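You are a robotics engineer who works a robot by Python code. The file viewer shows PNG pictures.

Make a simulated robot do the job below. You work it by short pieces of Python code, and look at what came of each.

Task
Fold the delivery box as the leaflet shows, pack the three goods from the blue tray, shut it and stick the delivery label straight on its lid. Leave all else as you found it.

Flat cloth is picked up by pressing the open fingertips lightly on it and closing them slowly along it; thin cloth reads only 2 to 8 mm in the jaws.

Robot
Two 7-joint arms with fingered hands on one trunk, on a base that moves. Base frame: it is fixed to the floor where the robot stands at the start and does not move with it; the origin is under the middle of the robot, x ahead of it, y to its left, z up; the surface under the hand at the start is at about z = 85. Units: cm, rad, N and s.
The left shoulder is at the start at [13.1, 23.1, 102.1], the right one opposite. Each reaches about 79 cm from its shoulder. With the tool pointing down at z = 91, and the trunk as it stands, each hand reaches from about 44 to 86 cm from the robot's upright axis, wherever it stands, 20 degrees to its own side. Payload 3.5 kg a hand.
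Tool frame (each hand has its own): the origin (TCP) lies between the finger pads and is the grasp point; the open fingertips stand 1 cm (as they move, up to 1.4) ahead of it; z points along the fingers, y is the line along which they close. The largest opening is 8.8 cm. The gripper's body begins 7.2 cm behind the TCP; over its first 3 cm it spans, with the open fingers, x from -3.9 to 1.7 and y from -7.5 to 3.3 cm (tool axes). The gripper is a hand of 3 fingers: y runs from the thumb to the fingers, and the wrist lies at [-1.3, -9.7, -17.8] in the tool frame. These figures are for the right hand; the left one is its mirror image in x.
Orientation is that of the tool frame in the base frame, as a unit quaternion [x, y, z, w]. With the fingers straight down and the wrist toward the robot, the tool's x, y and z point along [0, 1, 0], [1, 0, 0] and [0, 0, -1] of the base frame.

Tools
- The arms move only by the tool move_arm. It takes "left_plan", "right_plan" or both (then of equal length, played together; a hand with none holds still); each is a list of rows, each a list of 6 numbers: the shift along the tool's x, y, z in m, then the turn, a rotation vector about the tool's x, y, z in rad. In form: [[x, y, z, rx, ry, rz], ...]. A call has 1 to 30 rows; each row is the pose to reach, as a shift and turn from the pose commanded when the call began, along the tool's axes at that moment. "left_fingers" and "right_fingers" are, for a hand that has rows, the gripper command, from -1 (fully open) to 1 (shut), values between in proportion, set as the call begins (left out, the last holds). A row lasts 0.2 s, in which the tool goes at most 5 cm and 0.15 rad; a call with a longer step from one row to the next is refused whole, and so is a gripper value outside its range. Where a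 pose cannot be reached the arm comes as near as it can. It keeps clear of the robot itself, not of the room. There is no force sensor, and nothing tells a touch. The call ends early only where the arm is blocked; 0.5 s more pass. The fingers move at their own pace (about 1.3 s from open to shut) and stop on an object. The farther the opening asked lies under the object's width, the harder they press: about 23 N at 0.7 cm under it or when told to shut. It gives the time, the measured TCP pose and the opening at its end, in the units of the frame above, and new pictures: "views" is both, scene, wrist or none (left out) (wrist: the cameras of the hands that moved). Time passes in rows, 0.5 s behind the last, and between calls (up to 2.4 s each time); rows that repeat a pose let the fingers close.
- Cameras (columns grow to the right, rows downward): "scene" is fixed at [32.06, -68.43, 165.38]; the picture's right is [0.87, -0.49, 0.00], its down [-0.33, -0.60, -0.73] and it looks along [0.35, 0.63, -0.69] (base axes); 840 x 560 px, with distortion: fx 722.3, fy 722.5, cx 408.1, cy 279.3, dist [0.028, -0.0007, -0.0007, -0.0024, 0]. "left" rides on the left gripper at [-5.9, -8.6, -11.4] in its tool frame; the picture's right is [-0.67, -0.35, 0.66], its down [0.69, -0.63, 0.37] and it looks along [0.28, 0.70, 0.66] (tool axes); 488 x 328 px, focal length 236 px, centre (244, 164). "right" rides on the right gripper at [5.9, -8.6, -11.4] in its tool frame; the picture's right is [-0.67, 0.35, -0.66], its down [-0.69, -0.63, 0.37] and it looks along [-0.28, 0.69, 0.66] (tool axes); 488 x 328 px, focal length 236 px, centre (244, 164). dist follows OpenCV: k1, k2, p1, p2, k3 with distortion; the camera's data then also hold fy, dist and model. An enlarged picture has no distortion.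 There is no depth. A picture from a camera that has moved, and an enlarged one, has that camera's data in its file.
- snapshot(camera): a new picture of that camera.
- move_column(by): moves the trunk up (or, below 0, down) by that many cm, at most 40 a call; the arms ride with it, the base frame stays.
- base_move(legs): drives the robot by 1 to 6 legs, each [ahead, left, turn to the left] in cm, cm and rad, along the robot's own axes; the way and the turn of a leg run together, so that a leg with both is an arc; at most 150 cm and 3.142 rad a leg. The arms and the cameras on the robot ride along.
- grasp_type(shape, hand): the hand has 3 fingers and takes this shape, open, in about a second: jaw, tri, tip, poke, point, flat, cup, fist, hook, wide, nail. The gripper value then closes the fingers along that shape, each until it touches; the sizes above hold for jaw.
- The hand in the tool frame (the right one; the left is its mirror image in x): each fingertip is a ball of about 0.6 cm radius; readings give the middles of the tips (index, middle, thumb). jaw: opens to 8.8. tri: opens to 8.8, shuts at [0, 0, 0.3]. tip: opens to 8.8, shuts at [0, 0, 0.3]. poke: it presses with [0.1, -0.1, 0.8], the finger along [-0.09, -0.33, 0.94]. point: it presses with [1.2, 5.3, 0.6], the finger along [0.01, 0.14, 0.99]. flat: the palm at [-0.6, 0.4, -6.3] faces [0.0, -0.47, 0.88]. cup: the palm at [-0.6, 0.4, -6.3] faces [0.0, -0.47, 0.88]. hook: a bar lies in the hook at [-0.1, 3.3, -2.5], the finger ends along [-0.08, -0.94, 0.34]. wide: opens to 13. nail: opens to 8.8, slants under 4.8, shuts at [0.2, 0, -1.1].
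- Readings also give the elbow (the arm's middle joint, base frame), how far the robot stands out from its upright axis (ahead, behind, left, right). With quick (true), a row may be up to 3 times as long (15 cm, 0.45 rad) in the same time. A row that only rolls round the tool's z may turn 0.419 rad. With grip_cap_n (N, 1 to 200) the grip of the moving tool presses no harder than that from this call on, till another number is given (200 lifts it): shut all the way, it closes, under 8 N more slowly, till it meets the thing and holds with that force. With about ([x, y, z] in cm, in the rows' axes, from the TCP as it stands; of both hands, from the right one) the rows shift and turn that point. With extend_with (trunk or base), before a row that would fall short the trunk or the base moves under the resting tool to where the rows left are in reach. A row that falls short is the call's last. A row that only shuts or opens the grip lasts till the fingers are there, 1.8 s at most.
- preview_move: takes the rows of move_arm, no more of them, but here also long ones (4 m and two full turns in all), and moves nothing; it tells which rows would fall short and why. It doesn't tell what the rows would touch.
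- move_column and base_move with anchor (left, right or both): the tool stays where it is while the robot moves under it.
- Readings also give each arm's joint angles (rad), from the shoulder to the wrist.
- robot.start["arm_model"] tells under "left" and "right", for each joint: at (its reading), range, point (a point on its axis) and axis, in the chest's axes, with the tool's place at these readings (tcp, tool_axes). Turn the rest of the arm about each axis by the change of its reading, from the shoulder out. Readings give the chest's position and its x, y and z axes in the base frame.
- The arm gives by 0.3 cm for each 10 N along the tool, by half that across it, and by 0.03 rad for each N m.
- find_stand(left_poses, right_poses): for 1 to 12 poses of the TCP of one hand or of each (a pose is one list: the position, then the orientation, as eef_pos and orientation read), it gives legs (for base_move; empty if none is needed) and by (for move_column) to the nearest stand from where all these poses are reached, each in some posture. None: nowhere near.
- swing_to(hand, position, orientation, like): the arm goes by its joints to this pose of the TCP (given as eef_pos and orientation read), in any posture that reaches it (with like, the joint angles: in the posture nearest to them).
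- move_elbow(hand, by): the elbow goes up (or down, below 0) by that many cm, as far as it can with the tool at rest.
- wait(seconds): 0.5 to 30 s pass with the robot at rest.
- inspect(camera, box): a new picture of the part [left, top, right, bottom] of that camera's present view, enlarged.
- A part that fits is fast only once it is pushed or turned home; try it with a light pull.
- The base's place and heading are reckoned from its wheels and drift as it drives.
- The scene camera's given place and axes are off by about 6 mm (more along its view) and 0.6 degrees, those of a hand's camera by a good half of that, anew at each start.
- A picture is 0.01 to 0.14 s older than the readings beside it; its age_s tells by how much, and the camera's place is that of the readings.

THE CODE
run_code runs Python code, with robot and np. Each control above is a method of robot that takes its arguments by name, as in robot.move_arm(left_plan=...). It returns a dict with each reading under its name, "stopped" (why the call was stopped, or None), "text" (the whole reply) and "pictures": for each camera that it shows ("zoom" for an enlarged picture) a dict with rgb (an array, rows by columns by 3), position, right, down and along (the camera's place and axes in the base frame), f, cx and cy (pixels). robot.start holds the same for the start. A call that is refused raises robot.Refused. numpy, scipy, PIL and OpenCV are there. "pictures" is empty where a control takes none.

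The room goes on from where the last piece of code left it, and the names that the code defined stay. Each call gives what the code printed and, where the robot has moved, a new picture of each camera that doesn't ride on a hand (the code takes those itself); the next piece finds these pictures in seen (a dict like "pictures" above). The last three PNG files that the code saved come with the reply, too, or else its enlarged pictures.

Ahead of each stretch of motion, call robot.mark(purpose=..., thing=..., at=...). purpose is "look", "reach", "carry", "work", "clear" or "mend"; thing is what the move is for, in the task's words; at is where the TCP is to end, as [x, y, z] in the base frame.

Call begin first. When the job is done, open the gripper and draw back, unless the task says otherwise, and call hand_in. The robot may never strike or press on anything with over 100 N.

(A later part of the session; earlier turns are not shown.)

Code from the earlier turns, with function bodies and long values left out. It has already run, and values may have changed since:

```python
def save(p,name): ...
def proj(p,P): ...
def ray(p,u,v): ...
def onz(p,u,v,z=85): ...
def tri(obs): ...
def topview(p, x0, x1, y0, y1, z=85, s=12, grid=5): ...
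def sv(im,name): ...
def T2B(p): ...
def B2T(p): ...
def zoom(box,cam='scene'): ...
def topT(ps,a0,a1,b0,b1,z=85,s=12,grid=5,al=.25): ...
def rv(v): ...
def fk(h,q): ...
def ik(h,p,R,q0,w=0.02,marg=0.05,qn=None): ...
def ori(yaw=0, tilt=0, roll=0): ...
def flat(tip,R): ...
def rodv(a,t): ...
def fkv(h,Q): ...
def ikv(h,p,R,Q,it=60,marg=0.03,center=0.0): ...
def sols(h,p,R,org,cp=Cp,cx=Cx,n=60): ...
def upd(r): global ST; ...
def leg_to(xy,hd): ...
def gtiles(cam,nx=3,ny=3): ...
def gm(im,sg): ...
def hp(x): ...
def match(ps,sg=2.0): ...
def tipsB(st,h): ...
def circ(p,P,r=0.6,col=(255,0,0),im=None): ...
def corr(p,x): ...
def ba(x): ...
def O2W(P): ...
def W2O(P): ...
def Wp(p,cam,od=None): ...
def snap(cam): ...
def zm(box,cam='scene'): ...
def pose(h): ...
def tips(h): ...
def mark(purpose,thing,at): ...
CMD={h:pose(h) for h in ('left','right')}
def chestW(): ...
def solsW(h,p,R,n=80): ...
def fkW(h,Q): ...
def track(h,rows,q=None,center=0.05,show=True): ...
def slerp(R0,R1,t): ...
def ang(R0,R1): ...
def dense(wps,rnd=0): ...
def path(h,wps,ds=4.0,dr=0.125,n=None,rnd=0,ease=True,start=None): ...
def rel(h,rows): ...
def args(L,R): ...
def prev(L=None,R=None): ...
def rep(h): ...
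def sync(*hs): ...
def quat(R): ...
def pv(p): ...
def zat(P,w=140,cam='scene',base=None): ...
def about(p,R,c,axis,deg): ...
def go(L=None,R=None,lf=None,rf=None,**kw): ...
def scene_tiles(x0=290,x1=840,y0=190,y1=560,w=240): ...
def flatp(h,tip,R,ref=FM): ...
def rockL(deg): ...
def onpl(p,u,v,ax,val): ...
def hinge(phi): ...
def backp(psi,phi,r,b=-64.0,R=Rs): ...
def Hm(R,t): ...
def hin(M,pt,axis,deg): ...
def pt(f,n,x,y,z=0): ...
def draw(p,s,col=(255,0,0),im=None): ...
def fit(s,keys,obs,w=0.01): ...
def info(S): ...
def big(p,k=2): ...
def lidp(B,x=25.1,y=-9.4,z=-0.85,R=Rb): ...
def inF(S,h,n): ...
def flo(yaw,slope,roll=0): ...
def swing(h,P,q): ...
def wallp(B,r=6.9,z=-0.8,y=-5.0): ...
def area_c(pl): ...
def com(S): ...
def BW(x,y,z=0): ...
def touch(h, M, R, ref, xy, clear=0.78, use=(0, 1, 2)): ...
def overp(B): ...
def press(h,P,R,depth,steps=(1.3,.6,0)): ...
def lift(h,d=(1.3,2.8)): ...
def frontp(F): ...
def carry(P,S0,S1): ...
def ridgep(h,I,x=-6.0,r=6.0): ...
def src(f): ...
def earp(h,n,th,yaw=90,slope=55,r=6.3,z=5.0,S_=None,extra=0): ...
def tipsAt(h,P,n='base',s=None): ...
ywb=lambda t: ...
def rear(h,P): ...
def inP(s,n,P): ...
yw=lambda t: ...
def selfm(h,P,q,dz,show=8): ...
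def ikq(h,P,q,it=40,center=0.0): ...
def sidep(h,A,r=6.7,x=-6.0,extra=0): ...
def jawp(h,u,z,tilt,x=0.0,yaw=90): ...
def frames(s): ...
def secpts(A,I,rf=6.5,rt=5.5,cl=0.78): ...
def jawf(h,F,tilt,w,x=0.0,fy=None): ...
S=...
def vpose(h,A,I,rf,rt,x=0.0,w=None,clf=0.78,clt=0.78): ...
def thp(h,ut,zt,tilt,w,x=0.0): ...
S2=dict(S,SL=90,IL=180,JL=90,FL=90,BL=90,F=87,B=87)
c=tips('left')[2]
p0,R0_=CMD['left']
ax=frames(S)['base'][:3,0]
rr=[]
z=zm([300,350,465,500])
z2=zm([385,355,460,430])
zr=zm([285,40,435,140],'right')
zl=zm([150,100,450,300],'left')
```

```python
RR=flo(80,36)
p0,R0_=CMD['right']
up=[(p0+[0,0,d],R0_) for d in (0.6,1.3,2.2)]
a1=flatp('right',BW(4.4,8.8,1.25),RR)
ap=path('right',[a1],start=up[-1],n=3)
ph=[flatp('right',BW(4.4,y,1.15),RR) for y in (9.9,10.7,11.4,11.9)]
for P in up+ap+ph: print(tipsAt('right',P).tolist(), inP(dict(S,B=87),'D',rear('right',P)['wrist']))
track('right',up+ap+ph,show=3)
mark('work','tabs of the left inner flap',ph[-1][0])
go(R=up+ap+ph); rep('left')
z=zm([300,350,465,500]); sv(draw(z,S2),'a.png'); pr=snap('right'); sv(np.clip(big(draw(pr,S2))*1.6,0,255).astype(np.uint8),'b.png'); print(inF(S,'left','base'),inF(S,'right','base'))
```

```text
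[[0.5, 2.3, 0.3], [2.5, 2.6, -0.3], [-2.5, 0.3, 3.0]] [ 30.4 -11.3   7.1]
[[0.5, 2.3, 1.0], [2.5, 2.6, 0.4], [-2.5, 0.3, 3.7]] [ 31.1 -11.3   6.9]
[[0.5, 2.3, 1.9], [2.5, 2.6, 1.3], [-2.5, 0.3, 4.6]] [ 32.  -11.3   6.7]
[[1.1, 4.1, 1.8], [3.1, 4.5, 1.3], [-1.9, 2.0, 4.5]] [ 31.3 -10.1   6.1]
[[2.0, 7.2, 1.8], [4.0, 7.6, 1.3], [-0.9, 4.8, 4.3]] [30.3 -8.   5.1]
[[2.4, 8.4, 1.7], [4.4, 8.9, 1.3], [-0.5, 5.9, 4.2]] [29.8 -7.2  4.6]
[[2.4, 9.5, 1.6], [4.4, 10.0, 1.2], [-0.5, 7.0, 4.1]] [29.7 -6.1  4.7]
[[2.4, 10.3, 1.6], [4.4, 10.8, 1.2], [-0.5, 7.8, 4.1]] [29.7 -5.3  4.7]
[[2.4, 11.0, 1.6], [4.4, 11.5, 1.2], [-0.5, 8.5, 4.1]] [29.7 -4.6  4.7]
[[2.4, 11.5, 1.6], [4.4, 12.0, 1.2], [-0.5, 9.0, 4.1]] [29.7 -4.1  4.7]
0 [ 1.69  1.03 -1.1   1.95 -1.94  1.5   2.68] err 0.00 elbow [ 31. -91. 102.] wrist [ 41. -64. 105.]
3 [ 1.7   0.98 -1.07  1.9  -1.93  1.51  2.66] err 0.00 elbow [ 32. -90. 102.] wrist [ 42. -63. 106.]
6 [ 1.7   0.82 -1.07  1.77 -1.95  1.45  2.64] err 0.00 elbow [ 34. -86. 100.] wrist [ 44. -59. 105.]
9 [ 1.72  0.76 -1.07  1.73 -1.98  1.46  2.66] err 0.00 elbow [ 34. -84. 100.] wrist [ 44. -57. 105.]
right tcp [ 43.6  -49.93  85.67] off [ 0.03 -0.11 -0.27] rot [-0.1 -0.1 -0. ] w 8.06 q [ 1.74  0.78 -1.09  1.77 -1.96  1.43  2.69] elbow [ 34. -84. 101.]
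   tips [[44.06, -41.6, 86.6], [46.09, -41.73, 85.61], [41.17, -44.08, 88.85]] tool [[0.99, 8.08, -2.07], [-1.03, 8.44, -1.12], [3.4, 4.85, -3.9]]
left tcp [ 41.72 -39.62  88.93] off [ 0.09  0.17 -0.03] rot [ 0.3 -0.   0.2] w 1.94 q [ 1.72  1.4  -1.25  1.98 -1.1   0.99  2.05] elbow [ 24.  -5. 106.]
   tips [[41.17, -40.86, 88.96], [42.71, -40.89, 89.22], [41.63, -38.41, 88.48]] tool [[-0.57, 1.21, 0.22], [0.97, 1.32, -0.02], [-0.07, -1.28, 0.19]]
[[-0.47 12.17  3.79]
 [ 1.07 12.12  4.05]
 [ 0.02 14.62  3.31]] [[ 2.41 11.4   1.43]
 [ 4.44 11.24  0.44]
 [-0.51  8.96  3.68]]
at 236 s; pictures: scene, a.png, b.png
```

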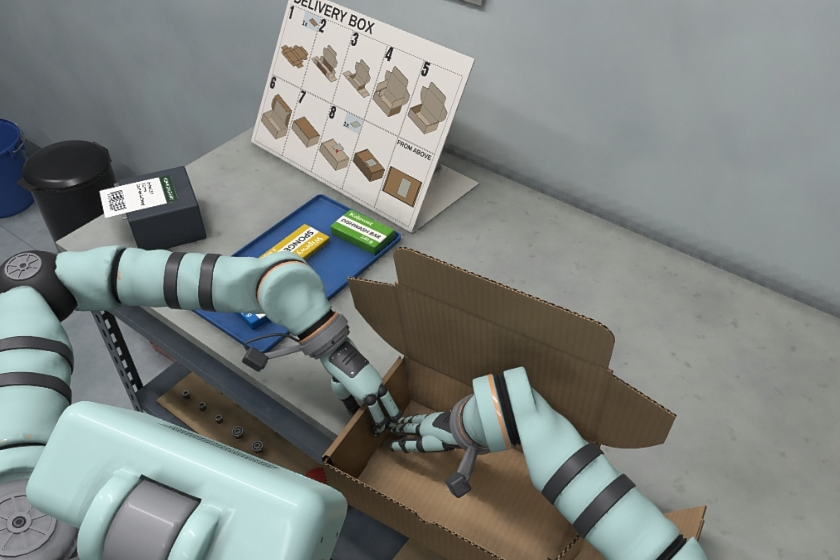

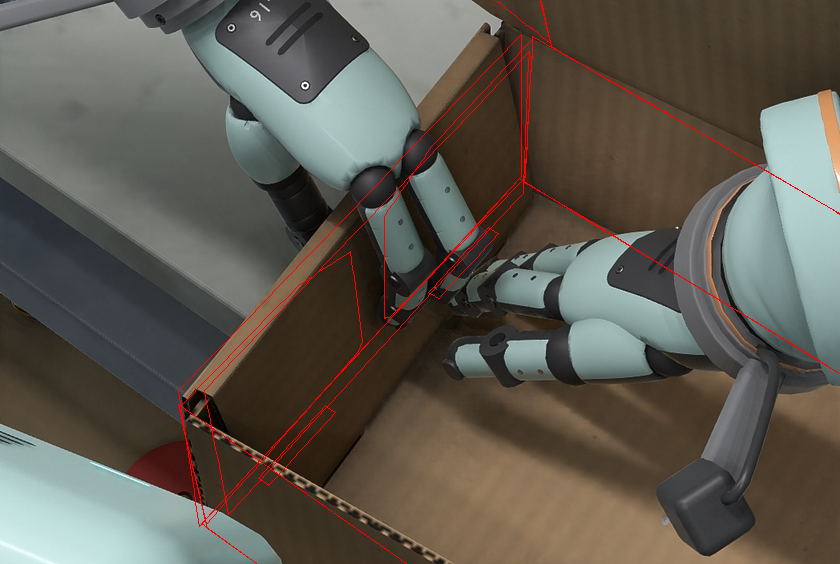

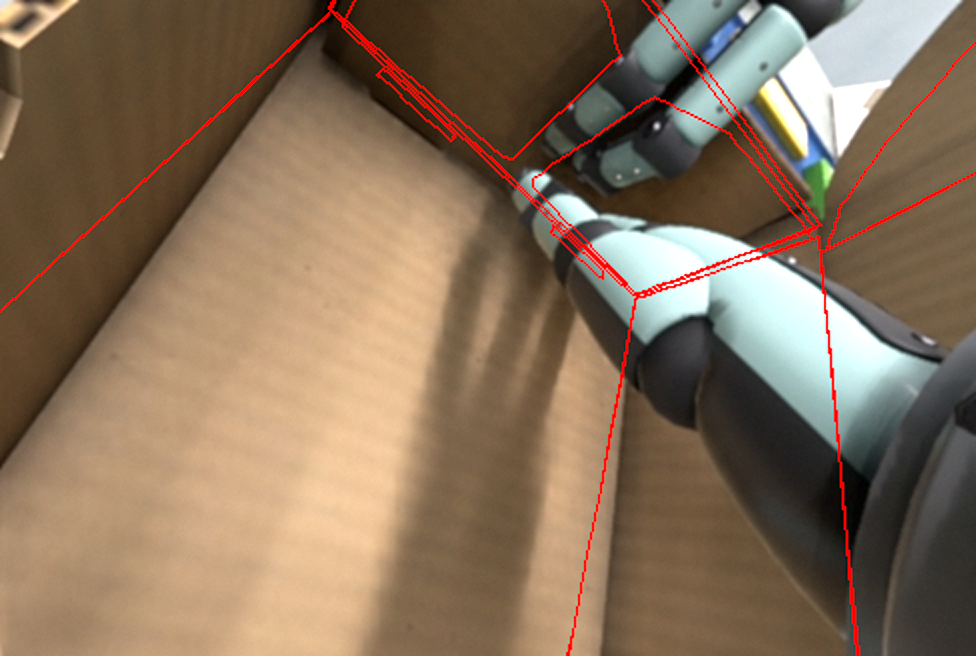

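```python
ps=snap('scene'); pl=snap('left'); pr=snap('right')
S.update(SL=90,IL=166,JL=62,FL=90,BL=90,F=87,B=87.5)
zb=zm([500,480,720,560])
obs=[(z,'SL',8.8,21.65,487,28),(z,'SL',-8.8,21.65,184,405),(z,'F',-16.57,13.35,188,419),(ps,'DL',30.3,19.55,350,279),(ps,'DR',30.3,-19.55,675,415),(ps,'IR',8.05,-30,704,506)]
S=fit(S,['a','b','yaw','B','F'],obs)
sv(draw(ps,S),'a.png'); sv(np.vstack([draw(pl,S),draw(pr,S)]),'b.png'); sv(draw(z,S),'c.png'); print(inF(S,'left','base'),inF(S,'right','base'))
```

```text
{'a': 42.88, 'b': -52.65, 'yaw': 6.76, 'B': 85.38, 'F': 87.42} res mm [0.9 1.5 0.9 4.5 2.1 2.5]
[[-0.32 11.91  3.79]
 [ 1.21 11.7   4.05]
 [ 0.43 14.29  3.31]] [[ 2.47 10.84  1.43]
 [ 4.47 10.47  0.44]
 [-0.69  8.72  3.68]]
at 236 s; pictures: a.png, b.png, c.png
```

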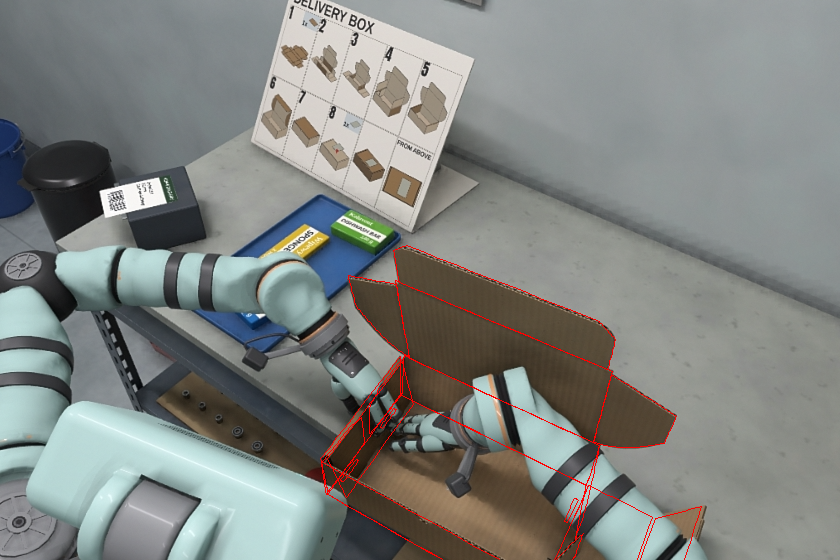

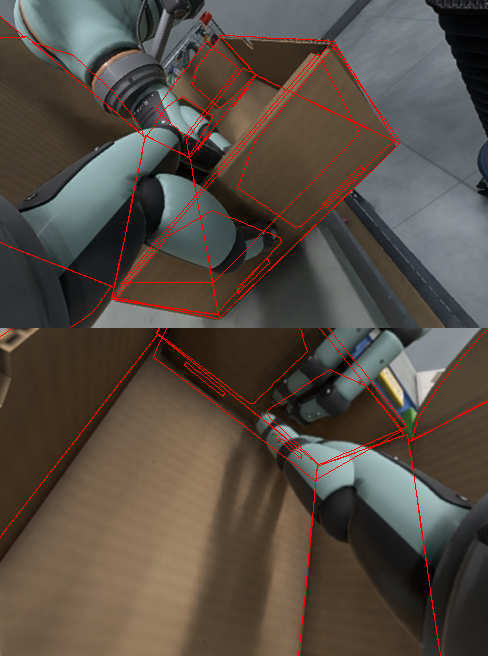

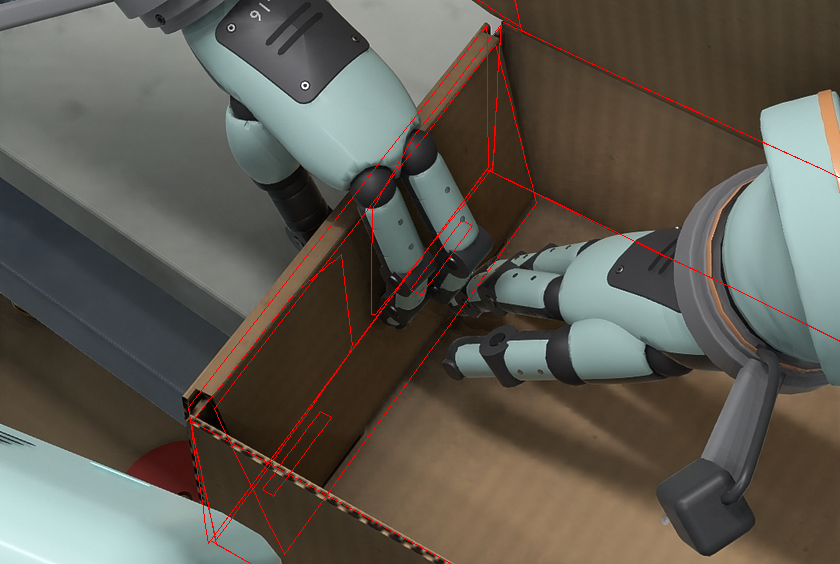

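```python
RR=flo(78,24)
w=[flatp('right',BW(4.0,9.6,1.4),flo(79,32)),flatp('right',BW(1.3,9.7,1.35),RR)]
ap=path('right',w,rnd=1,n=4)
ph=[flatp('right',BW(1.3,y,1.3),RR) for y in (10.7,11.5,12.2,12.8)]
for P in ap+ph: print(tipsAt('right',P).tolist(), inP(S,'base',rear('right',P)['wrist']),inP(S,'base',rear('right',P)['cam']))
track('right',ap+ph,show=3)
go(R=ap+ph); rep('left')
z=zm([300,350,465,500]); sv(draw(z,S),'a.png'); pr=snap('right'); sv(np.clip(big(pr)*1.7,0,255).astype(np.uint8),'b.png'); print(inF(S,'left','base'),inF(S,'right','base'))
```

```text
[[2.2, 10.0, 1.8], [4.2, 10.3, 1.4], [-1.1, 7.8, 4.1]] [-0.5 -6.1 19.2] [-7.2 -3.5 12.7]
[[1.2, 9.4, 1.8], [3.2, 9.7, 1.4], [-2.1, 7.1, 3.9]] [-2.1 -7.7 18.1] [-8.6 -4.6 11.6]
[[-0.2, 9.5, 1.7], [1.8, 9.7, 1.4], [-3.6, 7.1, 3.6]] [-3.9 -8.7 16.7] [-10.3  -5.1  10.4]
[[-0.8, 9.5, 1.7], [1.3, 9.7, 1.4], [-4.1, 7.0, 3.5]] [-4.7 -9.1 16.2] [-11.   -5.3   9.9]
[[-0.8, 10.5, 1.6], [1.3, 10.7, 1.4], [-4.1, 8.0, 3.4]] [-4.7 -8.1 16.1] [-11.   -4.3   9.8]
[[-0.8, 11.3, 1.6], [1.3, 11.5, 1.4], [-4.1, 8.8, 3.4]] [-4.7 -7.3 16.1] [-11.   -3.5   9.8]
[[-0.8, 12.0, 1.6], [1.3, 12.2, 1.4], [-4.1, 9.5, 3.4]] [-4.7 -6.6 16.1] [-11.   -2.8   9.8]
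[[-0.8, 12.6, 1.6], [1.3, 12.8, 1.4], [-4.1, 10.1, 3.4]] [-4.7 -6.  16.1] [-11.   -2.2   9.8]
0 [ 1.69  0.82 -1.06  1.8  -1.96  1.4   2.7 ] err 0.00 elbow [ 34. -86. 100.] wrist [ 43. -59. 104.]
3 [ 1.46  0.88 -0.91  2.02 -2.07  1.28  2.82] err 0.00 elbow [ 32. -89.  95.] wrist [ 39. -62. 101.]
6 [ 1.44  0.77 -0.87  1.99 -2.18  1.37  2.83] err 0.00 elbow [ 32. -87.  93.] wrist [ 39. -60. 101.]
7 [ 1.44  0.74 -0.86  1.98 -2.21  1.4   2.83] err 0.00 elbow [ 33. -86.  93.] wrist [ 39. -59. 101.]
right tcp [ 39.93 -48.41  84.18] off [-0.01 -0.23 -0.04] rot [ 0.5 -0.1 -0.7] w 8.06 q [ 1.56  0.84 -1.01  2.01 -2.08  1.21  2.95] elbow [ 33. -87.  97.]
   tips [[40.8, -40.6, 86.86], [42.85, -40.58, 85.99], [37.61, -43.25, 88.46]] tool [[0.87, 8.0, -2.04], [-1.13, 8.4, -1.14], [3.4, 4.85, -3.9]]
left tcp [ 41.68 -39.67  88.9 ] off [ 0.05  0.12 -0.06] rot [0.2 0.1 0.3] w 1.06 q [ 1.75  1.41 -1.28  1.98 -1.08  0.98  2.04] elbow [ 24.  -5. 106.]
   tips [[40.98, -40.26, 88.95], [42.6, -40.37, 89.01], [41.73, -38.67, 88.51]] tool [[-0.71, 0.58, 0.07], [0.91, 0.72, 0.04], [0.07, -1.06, 0.18]]
[[-0.44 12.53  3.78]
 [ 1.16 12.24  3.84]
 [ 0.5  14.03  3.34]] [[-0.65 12.21  1.69]
 [ 1.39 11.99  0.82]
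 [-4.13  9.95  3.29]]
at 238 s; pictures: scene, a.png, b.png
```

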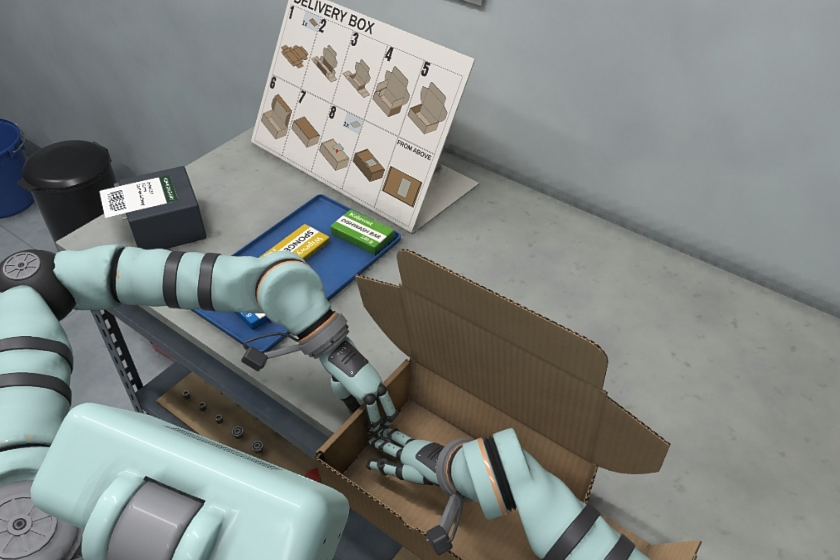

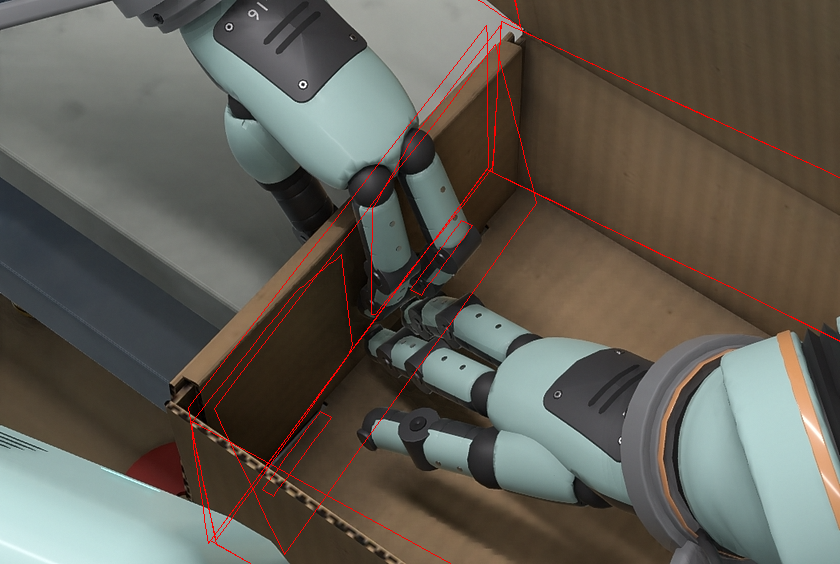

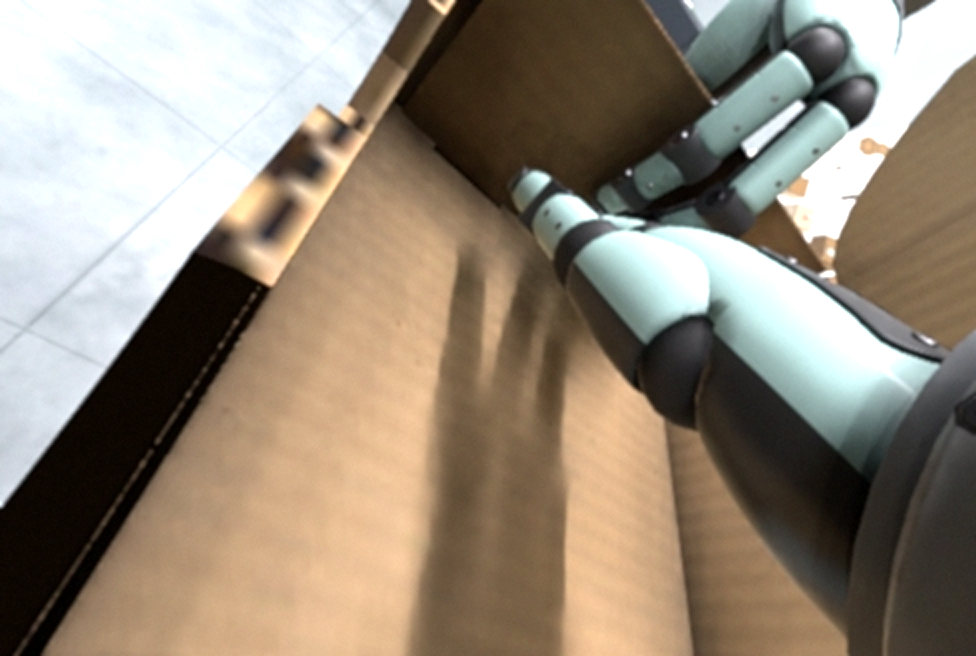

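```python
S.update(a=41.55,b=-52.9,yaw=0,IL=180,JL=90)
r1=flatp('right',BW(1.6,10.3,2.0),flo(80,26)); r2=flatp('right',BW(2.2,6.0,6.5),flo(86,32))
Rr=path('right',[r1,r2],rnd=1.0)
mark('clear','left side wall of the box',r2[0])
go(R=Rr)
go(L=[CMD['left']]*2,lf=0.25)
z=zm([300,350,465,500]); ps=snap('scene'); save(z,'a.png'); pr=snap('right'); sv(np.clip(big(pr)*1.7,0,255).astype(np.uint8),'b.png')
```

```text
right tcp [ 42.13 -55.83  90.65] off [-0.07 -0.02 -0.01] rot [-0.1  0.1 -0.2] w 8.06 q [ 1.72  1.   -0.97  1.88 -1.77  1.47  2.5 ] elbow [ 32. -90. 102.]
   tips [[41.82, -47.56, 92.17], [43.69, -46.88, 91.62], [39.12, -50.48, 94.2]] tool [[0.92, 8.1, -2.1], [-0.89, 8.95, -1.61], [3.4, 4.85, -3.9]]
left tcp [ 41.56 -39.81  88.99] off [-0.06 -0.02  0.03] rot [-0.1  0.1  0.3] w 3.32 q [ 1.74  1.41 -1.28  1.99 -1.08  0.97  2.05] elbow [ 24.  -5. 106.]
   tips [[41.04, -42.05, 89.17], [42.53, -42.16, 89.14], [41.54, -37.53, 88.34]] tool [[-0.56, 2.22, 0.29], [0.92, 2.35, 0.35], [0.02, -2.36, 0.16]]
at 242 s; pictures: scene, a.png, b.png
```

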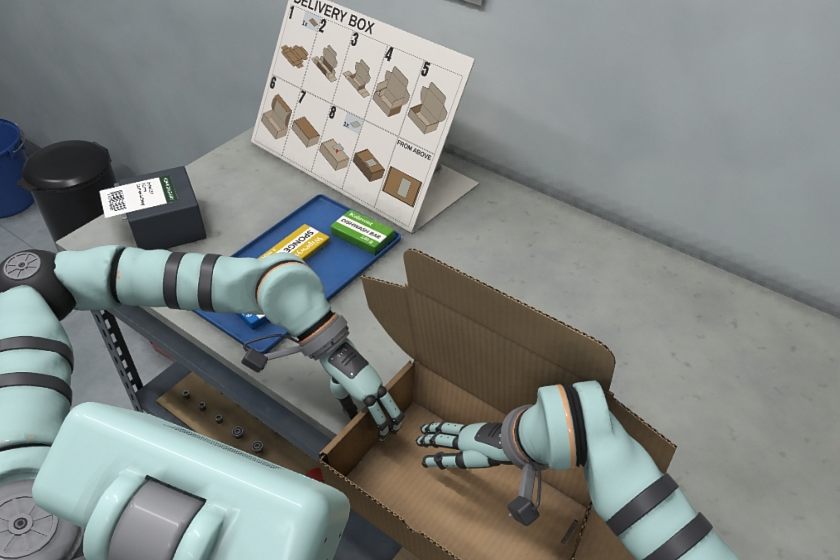

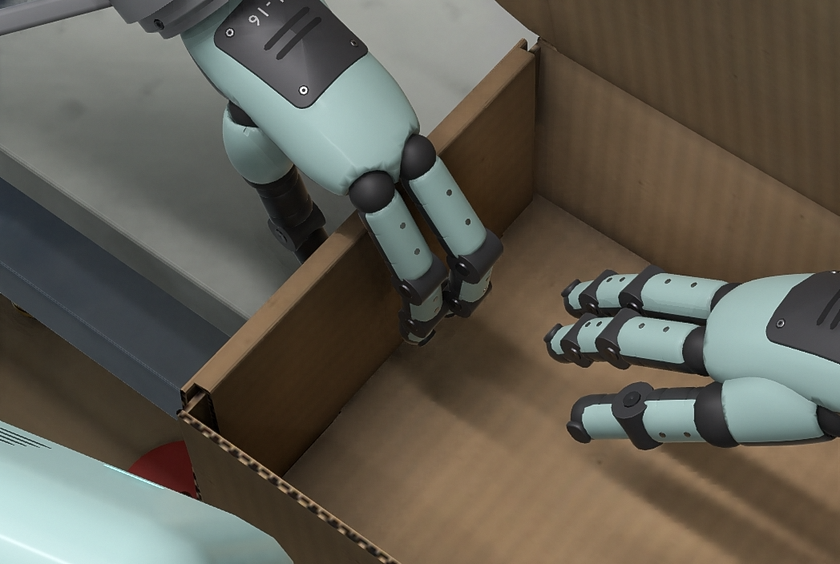

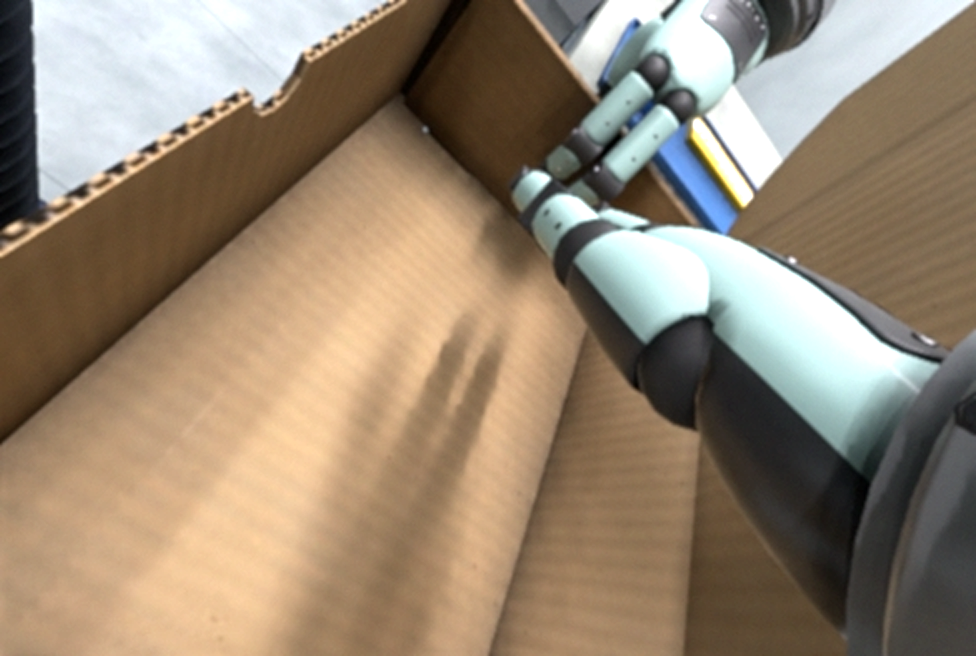

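```python
pl=snap('left')
obs=[(z,'SL',8.8,21.65,523,40),(z,'SL',-8.8,21.65,181,389),(z,'F',-16.57,13.35,184,410),(ps,'DL',30.3,19.55,362,277),(ps,'DR',30.3,-19.55,676,446),(pr,'base',-8.7,12.8,402/2,94/2),(z,'base',8.7,12.8,539,196),(z,'BL',16.4,13.35,538,42)]
S=fit(S,['a','b','yaw','B','F','D'],obs)
sv(draw(ps,S),'a.png'); sv(np.vstack([draw(pl,S),draw(pr,S)]),'b.png'); print(inF(S,'left','base'),inF(S,'right','base'))
```

```text
{'a': 41.69, 'b': -53.17, 'yaw': 0.44, 'B': 86.24, 'F': 87.18, 'D': 14.17} res mm [1.1 1.2 1.4 2.7 1.2 5.7 1.3 0.4]
[[-0.56 11.13  4.  ]
 [ 0.92 11.01  3.97]
 [-0.02 15.64  3.17]] [[ 0.18  5.62  6.99]
 [ 2.05  6.29  6.44]
 [-2.54  2.72  9.02]]
at 242 s; pictures: a.png, b.png
```

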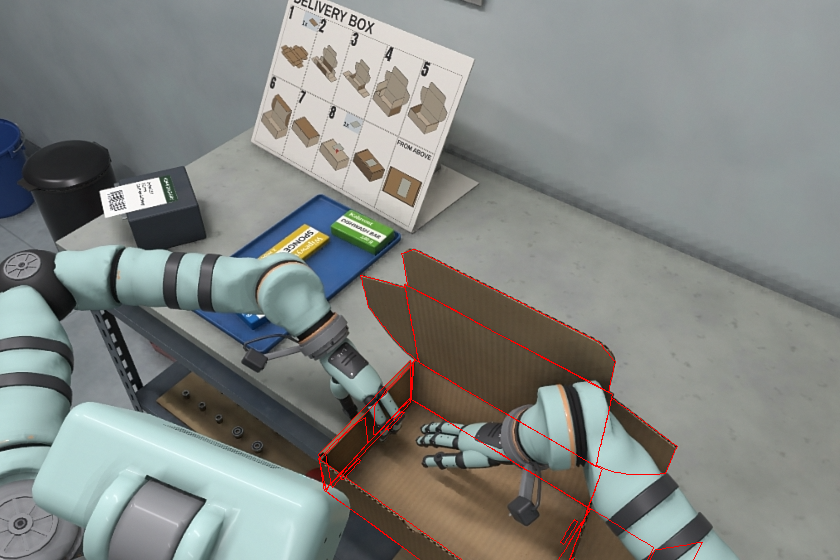

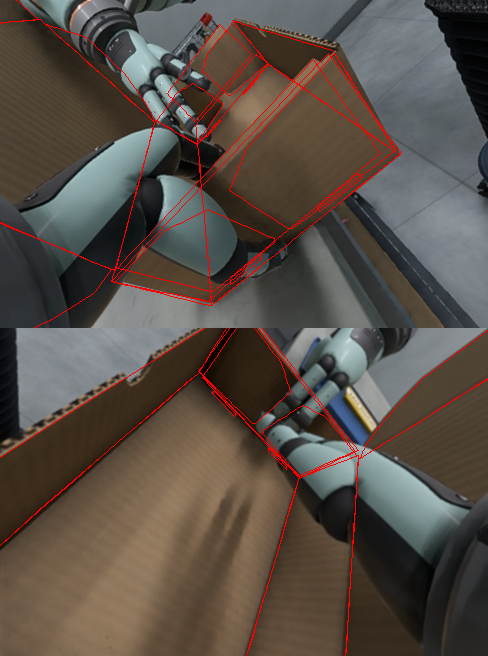

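```python
S.update(SR=0,IR=62,JR=0,FR=78,BR=80)
stR=sidep('right',-13)
w=[flatp('right',BW(-1.8,1.0,10.6),flo(86,34)),flatp('right',BW(-3.0,-24,10.8),flo(84,30)),flatp('right',BW(-5.0,-28.3,8.5),flo(80,22)),flatp('right',BW(-6.2,-28.5,3.0),flo(78,12)),flatp('right',BW(-6.2,-26.5,-2.3),stR[1]),stR]
Rr=path('right',w,rnd=2.0,ds=4.5)
RLh=flo(-78,42)
p0,R0_=CMD['left']
Lw=[(p0+[0,0.3,6.9],R0_),(BW(-1.0,11.5,11.5),slerp(R0_,RLh,.6))]
Lr=[CMD['left']]*2+path('left',Lw,rnd=1.0,n=len(Rr)-7)
for i,P in enumerate(Rr): print(tipsAt('right',P)[1], inP(S,'D',rear('right',P)['wrist']), inP(S,'base',Lr[min(i,len(Lr)-1)][0]))
track('right',Rr,show=3); track('left',Lr,show=4)
mark('reach','right side wall of the box',stR[0])
go(L=Lr,R=Rr)
upd(robot.grasp_type(shape='flat',hand='left'))
hold=press('left',BW(3.0,-2.8),RLh,1.6)
hold=[(p+[0,d,0],R) for (p,R),d in zip(hold,(0,.25,.5))]
Lr=path('left',[flatp('left',BW(1.2,-1.5,6.0),RLh),(hold[0][0]+[0,0,1.2],RLh)],rnd=2)+hold
for P in Lr: print(tipsAt('left',P)[1], inP(S,'D',rear('left',P)['wrist']),inP(S,'base',rear('left',P)['flange']))
track('left',Lr,show=3);
ps=snap('scene'); sv(draw(ps,S),'a.png')
```

```text
[0.8 4.5 7.9] [ 35.6 -12.7   6. ] [ 0.  13.4  3.8]
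[-1.3  1.5 10.1] [ 38.5 -15.5   7.6] [ 0.  13.4  3.8]
[-2.  -2.7 10.7] [ 39.  -19.8   8.3] [ 0.  13.5  5.4]
[-2.2 -7.2 10.7] [ 38.9 -24.4   8.7] [ 0.  13.6  8. ]
[ -2.4 -11.6  10.8] [ 38.8 -29.1   9. ] [-0.  13.6 10.6]
[ -2.6 -16.   10.8] [ 38.7 -33.7   9.4] [-0.3 13.  11. ]
[ -2.8 -20.5  10.8] [ 38.6 -38.3   9.8] [-0.6 12.4 11.2]
[ -3.4 -24.7  10.4] [ 37.6 -43.2  11. ] [-0.9 11.7 11.4]
[ -4.9 -27.8   8.5] [ 34.2 -47.8  14.3] [-1.  11.5 11.5]
[ -5.7 -28.4   5.2] [ 29.  -49.6  17. ] [-1.  11.5 11.5]
[ -6.2 -27.9   1.6] [ 23.7 -50.1  18.9] [-1.  11.5 11.5]
[ -6.2 -26.   -1.8] [ 19.3 -48.6  19.6] [-1.  11.5 11.5]
[ -6.1 -21.7  -2.3] [ 18.8 -44.4  19.6] [-1.  11.5 11.5]
[ -6.  -20.   -2.3] [ 18.7 -42.6  19.5] [-1.  11.5 11.5]
0 [ 1.73  1.06 -0.95  1.92 -1.72  1.5   2.48] err 0.00 elbow [ 31. -91. 103.] wrist [ 42. -66. 111.]
3 [ 1.61  1.47 -0.82  2.05 -1.48  1.56  2.22] err 0.00 elbow [  22. -100.  106.] wrist [ 38. -78. 113.]
6 [ 1.37  1.85 -0.79  1.92 -1.21  1.58  1.69] err 0.00 elbow [  12. -103.  109.] wrist [ 38. -92. 113.]
9 [ 1.15  2.12 -1.16  1.9  -0.62  1.3   1.08] err 0.00 elbow [   5. -103.  112.] wrist [  32. -103.  102.]
12 [ 1.1   1.95 -1.31  2.05 -0.38  0.92  0.97] err 0.00 elbow [   9. -104.  108.] wrist [ 32. -98.  92.]
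13 [ 1.1   1.93 -1.29  2.09 -0.39  0.85  1.04] err 0.00 elbow [   9. -104.  108.] wrist [ 32. -96.  92.]
0 [ 1.74  1.39 -1.28  1.96 -1.07  0.99  2.03] err 0.00 elbow [ 24.  -5. 106.] wrist [ 43. -27. 104.]
4 [ 1.88  1.41 -1.24  1.91 -1.06  1.15  2.07] err 0.00 elbow [ 24.  -5. 108.] wrist [ 43. -27. 111.]
8 [ 2.11  1.29 -1.35  1.92 -1.33  1.29  2.41] err 0.00 elbow [ 26.  -9. 112.] wrist [ 41. -33. 115.]
left tcp [ 40.61 -41.76  96.78] off [ 0.01 -0.08  0.11] rot [-0.1 -0.   0.1] w 3.32 q [ 2.13  1.31 -1.37  1.94 -1.31  1.28  2.42] elbow [ 25.  -8. 112.]
   tips [[40.34, -44.01, 96.36], [41.82, -43.94, 96.28], [40.31, -39.41, 96.76]] tool [[-0.56, 2.22, 0.29], [0.92, 2.35, 0.35], [0.02, -2.36, 0.16]]
right tcp [ 33.19 -80.68  78.08] off [-0.2  -0.02 -0.17] rot [-0.2  0.1 -0.2] w 8.06 q [ 1.08  1.95 -1.28  2.11 -0.37  0.84  1.03] elbow [   9. -104.  109.]
   tips [[33.7, -73.73, 82.81], [35.68, -73.24, 82.74], [30.52, -76.82, 83.4]] tool [[0.92, 8.1, -2.1], [-0.92, 8.91, -1.73], [3.4, 4.85, -3.9]]
[ 1.1  1.1 10.3] [38.8 17.5  6.1] [-1.3 13.8 21.6]
[ 1.3 -1.2  6.5] [36.6 13.3  6.8] [-1.5 10.2 19. ]
[ 2.4 -2.5  3. ] [33.2 11.6  6.3] [-0.4  8.6 15.7]
[ 3.  -2.9  1.6] [31.8 11.2  6. ] [ 0.1  8.2 14.4]
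[ 3.  -2.9  0.4] [30.6 11.2  6.2] [ 0.1  8.2 13.2]
[ 3.  -2.6 -0.3] [29.9 11.4  6.4] [ 0.1  8.5 12.4]
[ 3.  -2.4 -1. ] [29.3 11.7  6.5] [ 0.1  8.7 11.8]
0 [ 2.14  1.23 -1.41  1.93 -1.39  1.27  2.51] err 0.00 elbow [ 27. -10. 112.] wrist [ 41. -36. 114.]
3 [ 2.08  1.   -1.5   1.87 -1.6   1.21  2.71] err 0.00 elbow [ 31. -16. 110.] wrist [ 42. -42. 107.]
6 [ 2.    1.   -1.49  1.89 -1.66  1.19  2.73] err 0.00 elbow [ 32. -15. 108.] wrist [ 42. -42. 104.]
at 247 s; pictures: scene, a.png
```

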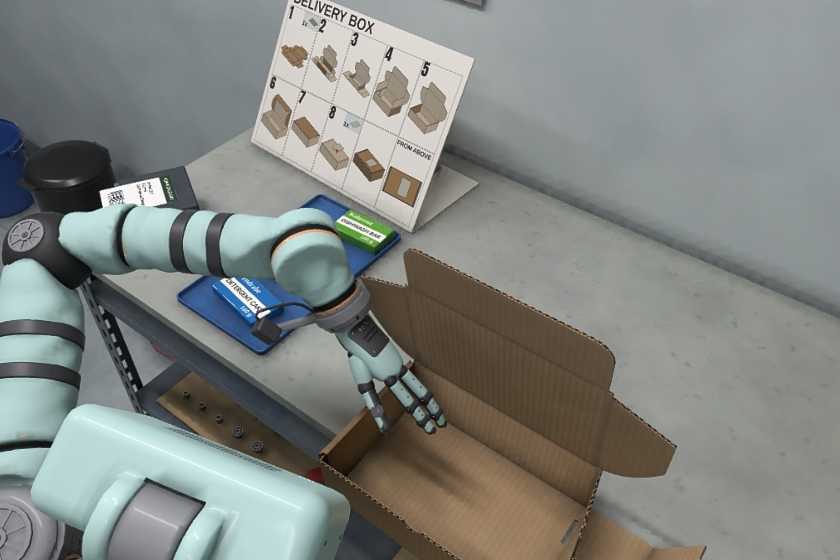

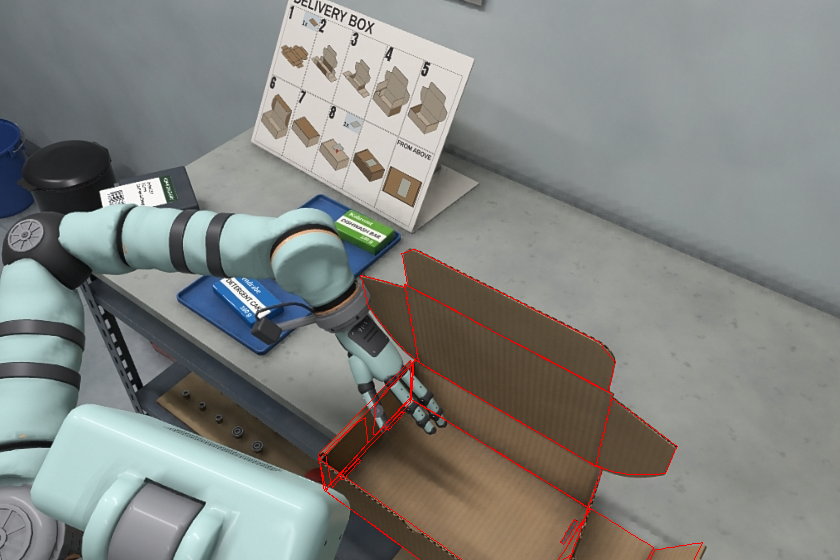

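```python
c=BW(3.0,-2.6,0.5)
rot=[about(*Lr[-1],c,[0,0,1],d) for d in (-3.5,-8,-11)]
mark('work','base of the box',rot[-1][0])
go(L=Lr+[Lr[-1]]+rot)
ps=snap('scene'); z=zm([520,380,730,560]); sv(draw(ps,S),'a.png'); sv(draw(z,S),'b.png'); sv(np.vstack([draw(snap('left'),S),draw(snap('right'),S)]),'c.png')
```

```text
left tcp [ 43.63 -46.62  85.36] off [-0.06 -0.18  0.64] rot [-2.2 -0.6 -0.1] w 0.0 q [ 2.02  1.   -1.5   1.81 -1.51  1.18  2.41] elbow [ 32. -15. 108.]
   tips [[42.73, -55.04, 85.76], [44.8, -56.19, 85.69], [40.24, -52.03, 88.33]] tool [[-1.03, 8.15, -2.11], [1.02, 9.33, -2.26], [-3.45, 4.63, -4.03]]
at 250 s; pictures: scene, a.png, b.png, c.png
```

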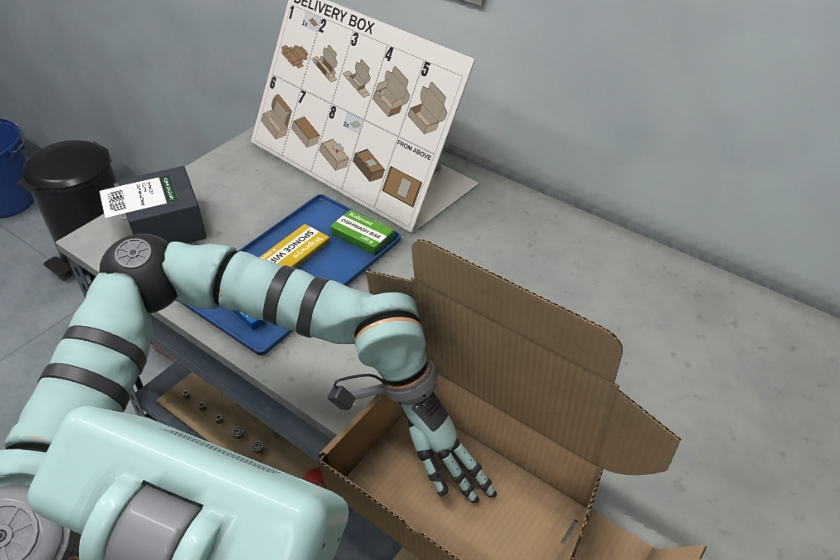

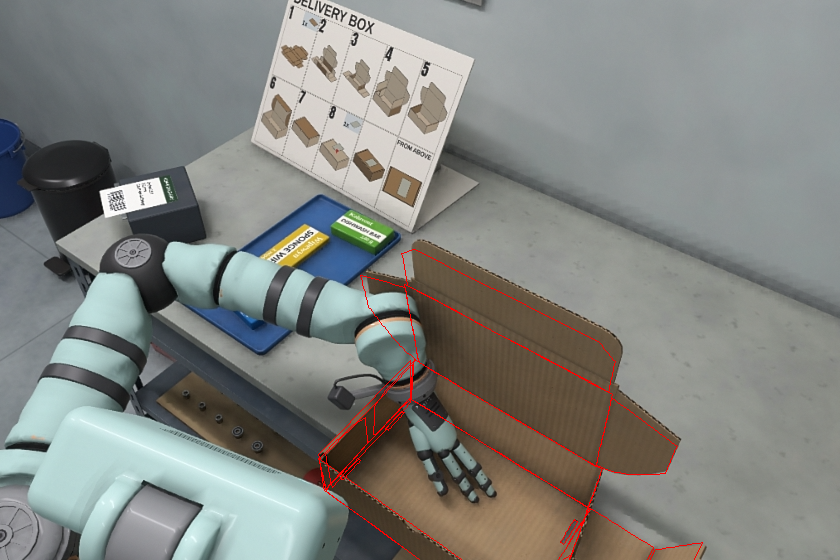

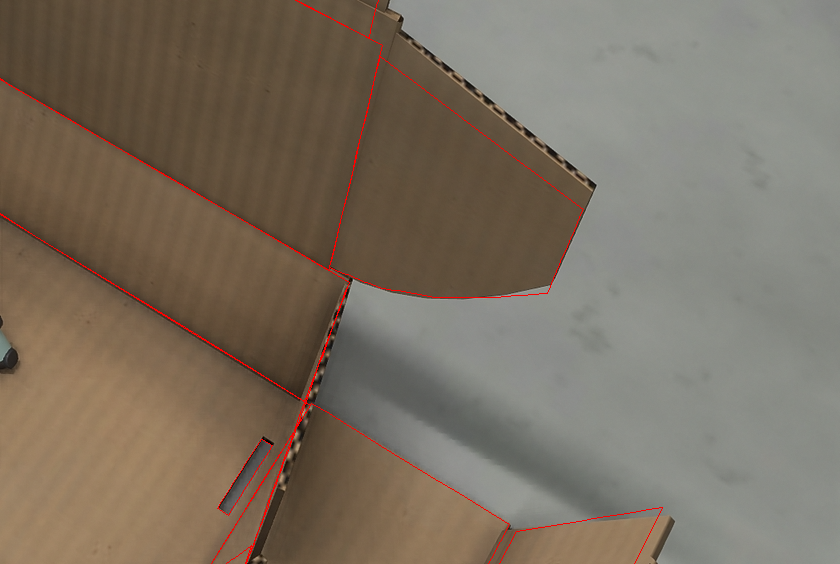

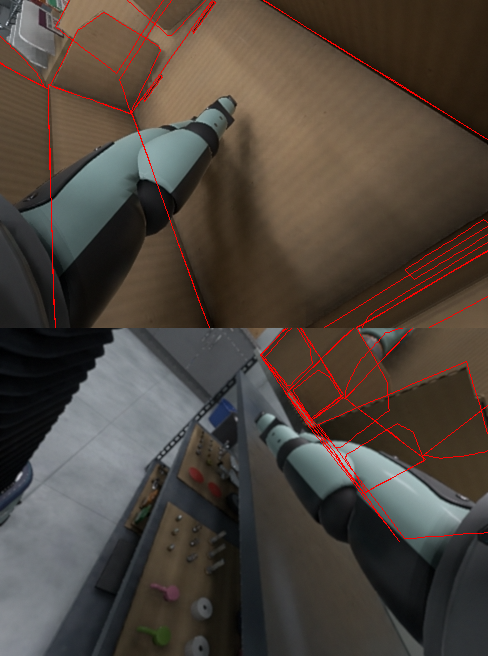

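```python
S=fit(S,['B','D','IR'],[(z,'DR',30.3,-19.55,595,187),(z,'BR',16.4,-13.35,351,281),(z,'IR',8.05,-30,670,516),(ps,'DL',30.3,19.55,368,271)])
seq=[-6,1,9,19,30,42,54,66,77,87,95,99]
rows=[sidep('right',A) for A in seq]
mark('work','right side wall of the box',rows[-1][0])
go(R=rows[:8]); rep('left')
S2=dict(S,SR=66)
z=zm([520,400,730,560]); sv(draw(z,S2),'a.png'); sv(np.vstack([draw(snap('left'),S2),draw(snap('right'),S2)]),'b.png')
```

```text
{'B': 84.26, 'D': 13.19, 'IR': 59.39} res mm [0.6 0.3 0.2 2.9]
right tcp [ 37.96 -78.94  86.88] off [-0.39 -0.38 -0.69] rot [-0.7 -0.1  0.4] w 8.06 q [ 1.31  1.81 -1.06  1.98 -0.9   1.16  1.55] elbow [  13. -103.  108.]
   tips [[37.4, -72.02, 89.41], [39.22, -71.58, 88.67], [34.87, -74.81, 91.67]] tool [[1.1, 7.2, -1.22], [-0.68, 7.64, -0.38], [3.39, 4.69, -4.0]]
left tcp [ 43.88 -46.6   86.12] off [ 0.19 -0.17  1.4 ] rot [-5.  -2.2  1.1] w 8.07 q [ 1.98  1.03 -1.48  1.82 -1.5   1.13  2.43] elbow [ 31. -14. 108.]
   tips [[43.11, -54.86, 86.98], [46.37, -54.84, 86.07], [40.52, -51.93, 89.27]] tool [[-1.06, 7.98, -2.15], [2.17, 8.25, -1.15], [-3.45, 4.63, -4.03]]
at 252 s; pictures: scene, a.png, b.png
```

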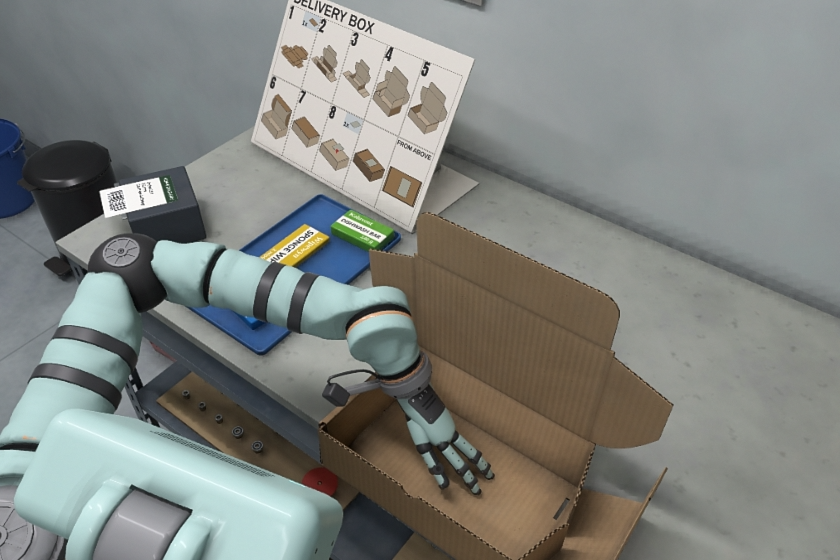

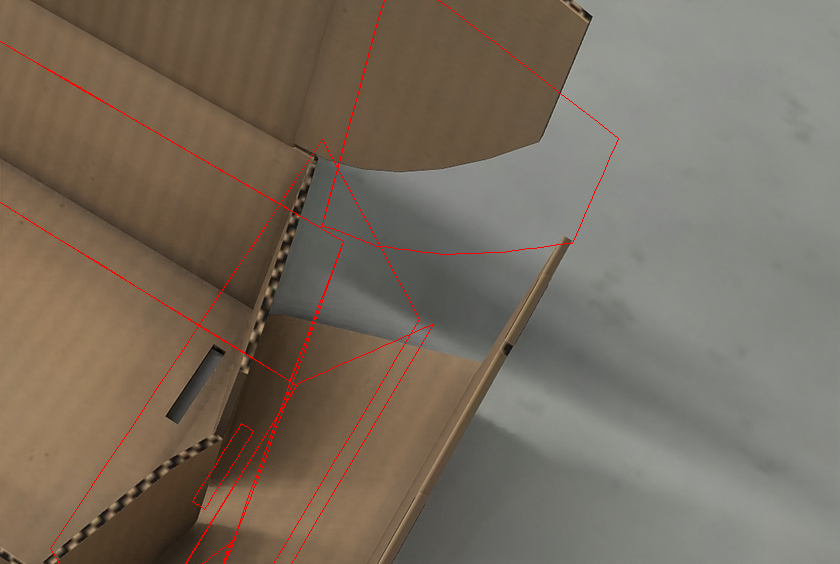

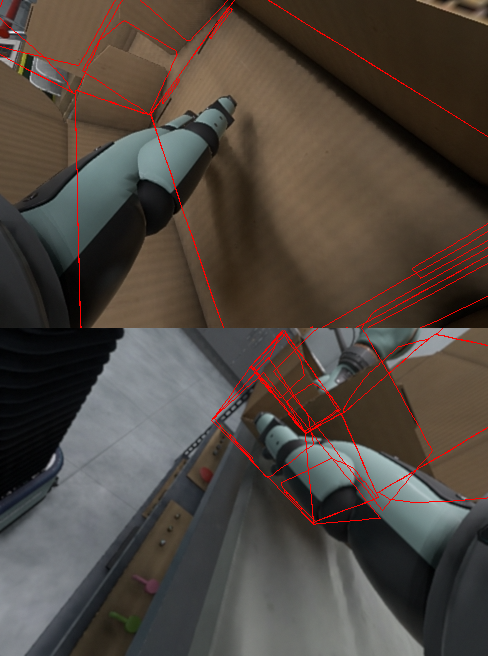

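```python
bk=[sidep('right',A) for A in (58,46,34,22,11,2,-7,-13)]
mark('mend','right side wall of the box',bk[-1][0])
go(R=bk); rep('left')
ps=snap('scene'); z=zm([480,400,730,560]); save(z,'a.png'); pl=snap('left'); pr=snap('right'); sv(np.vstack([draw(pl,S),draw(pr,S)]),'b.png'); sv(draw(ps,S),'c.png')
```

```text
right tcp [ 33.3  -80.62  78.23] off [-0.09  0.04 -0.02] rot [-0.2 -0.2  0. ] w 0.02 q [ 1.06  1.92 -1.27  2.09 -0.39  0.84  1.04] elbow [   9. -104.  108.]
   tips [[33.7, -73.66, 82.96], [35.68, -73.15, 82.76], [30.62, -76.74, 83.66]] tool [[0.98, 8.1, -2.1], [-0.86, 8.87, -1.6], [3.38, 4.93, -4.0]]
left tcp [ 43.49 -46.57  85.66] off [-0.2  -0.13  0.94] rot [-3.  -0.6 -0.5] w 0.0 q [ 1.99  1.   -1.5   1.8  -1.5   1.17  2.39] elbow [ 31. -15. 109.]
   tips [[42.59, -54.96, 86.06], [44.14, -55.78, 85.58], [40.06, -51.91, 88.71]] tool [[-0.97, 8.15, -1.99], [0.56, 9.07, -1.66], [-3.45, 4.63, -4.03]]
at 255 s; pictures: scene, a.png, b.png, c.png
```

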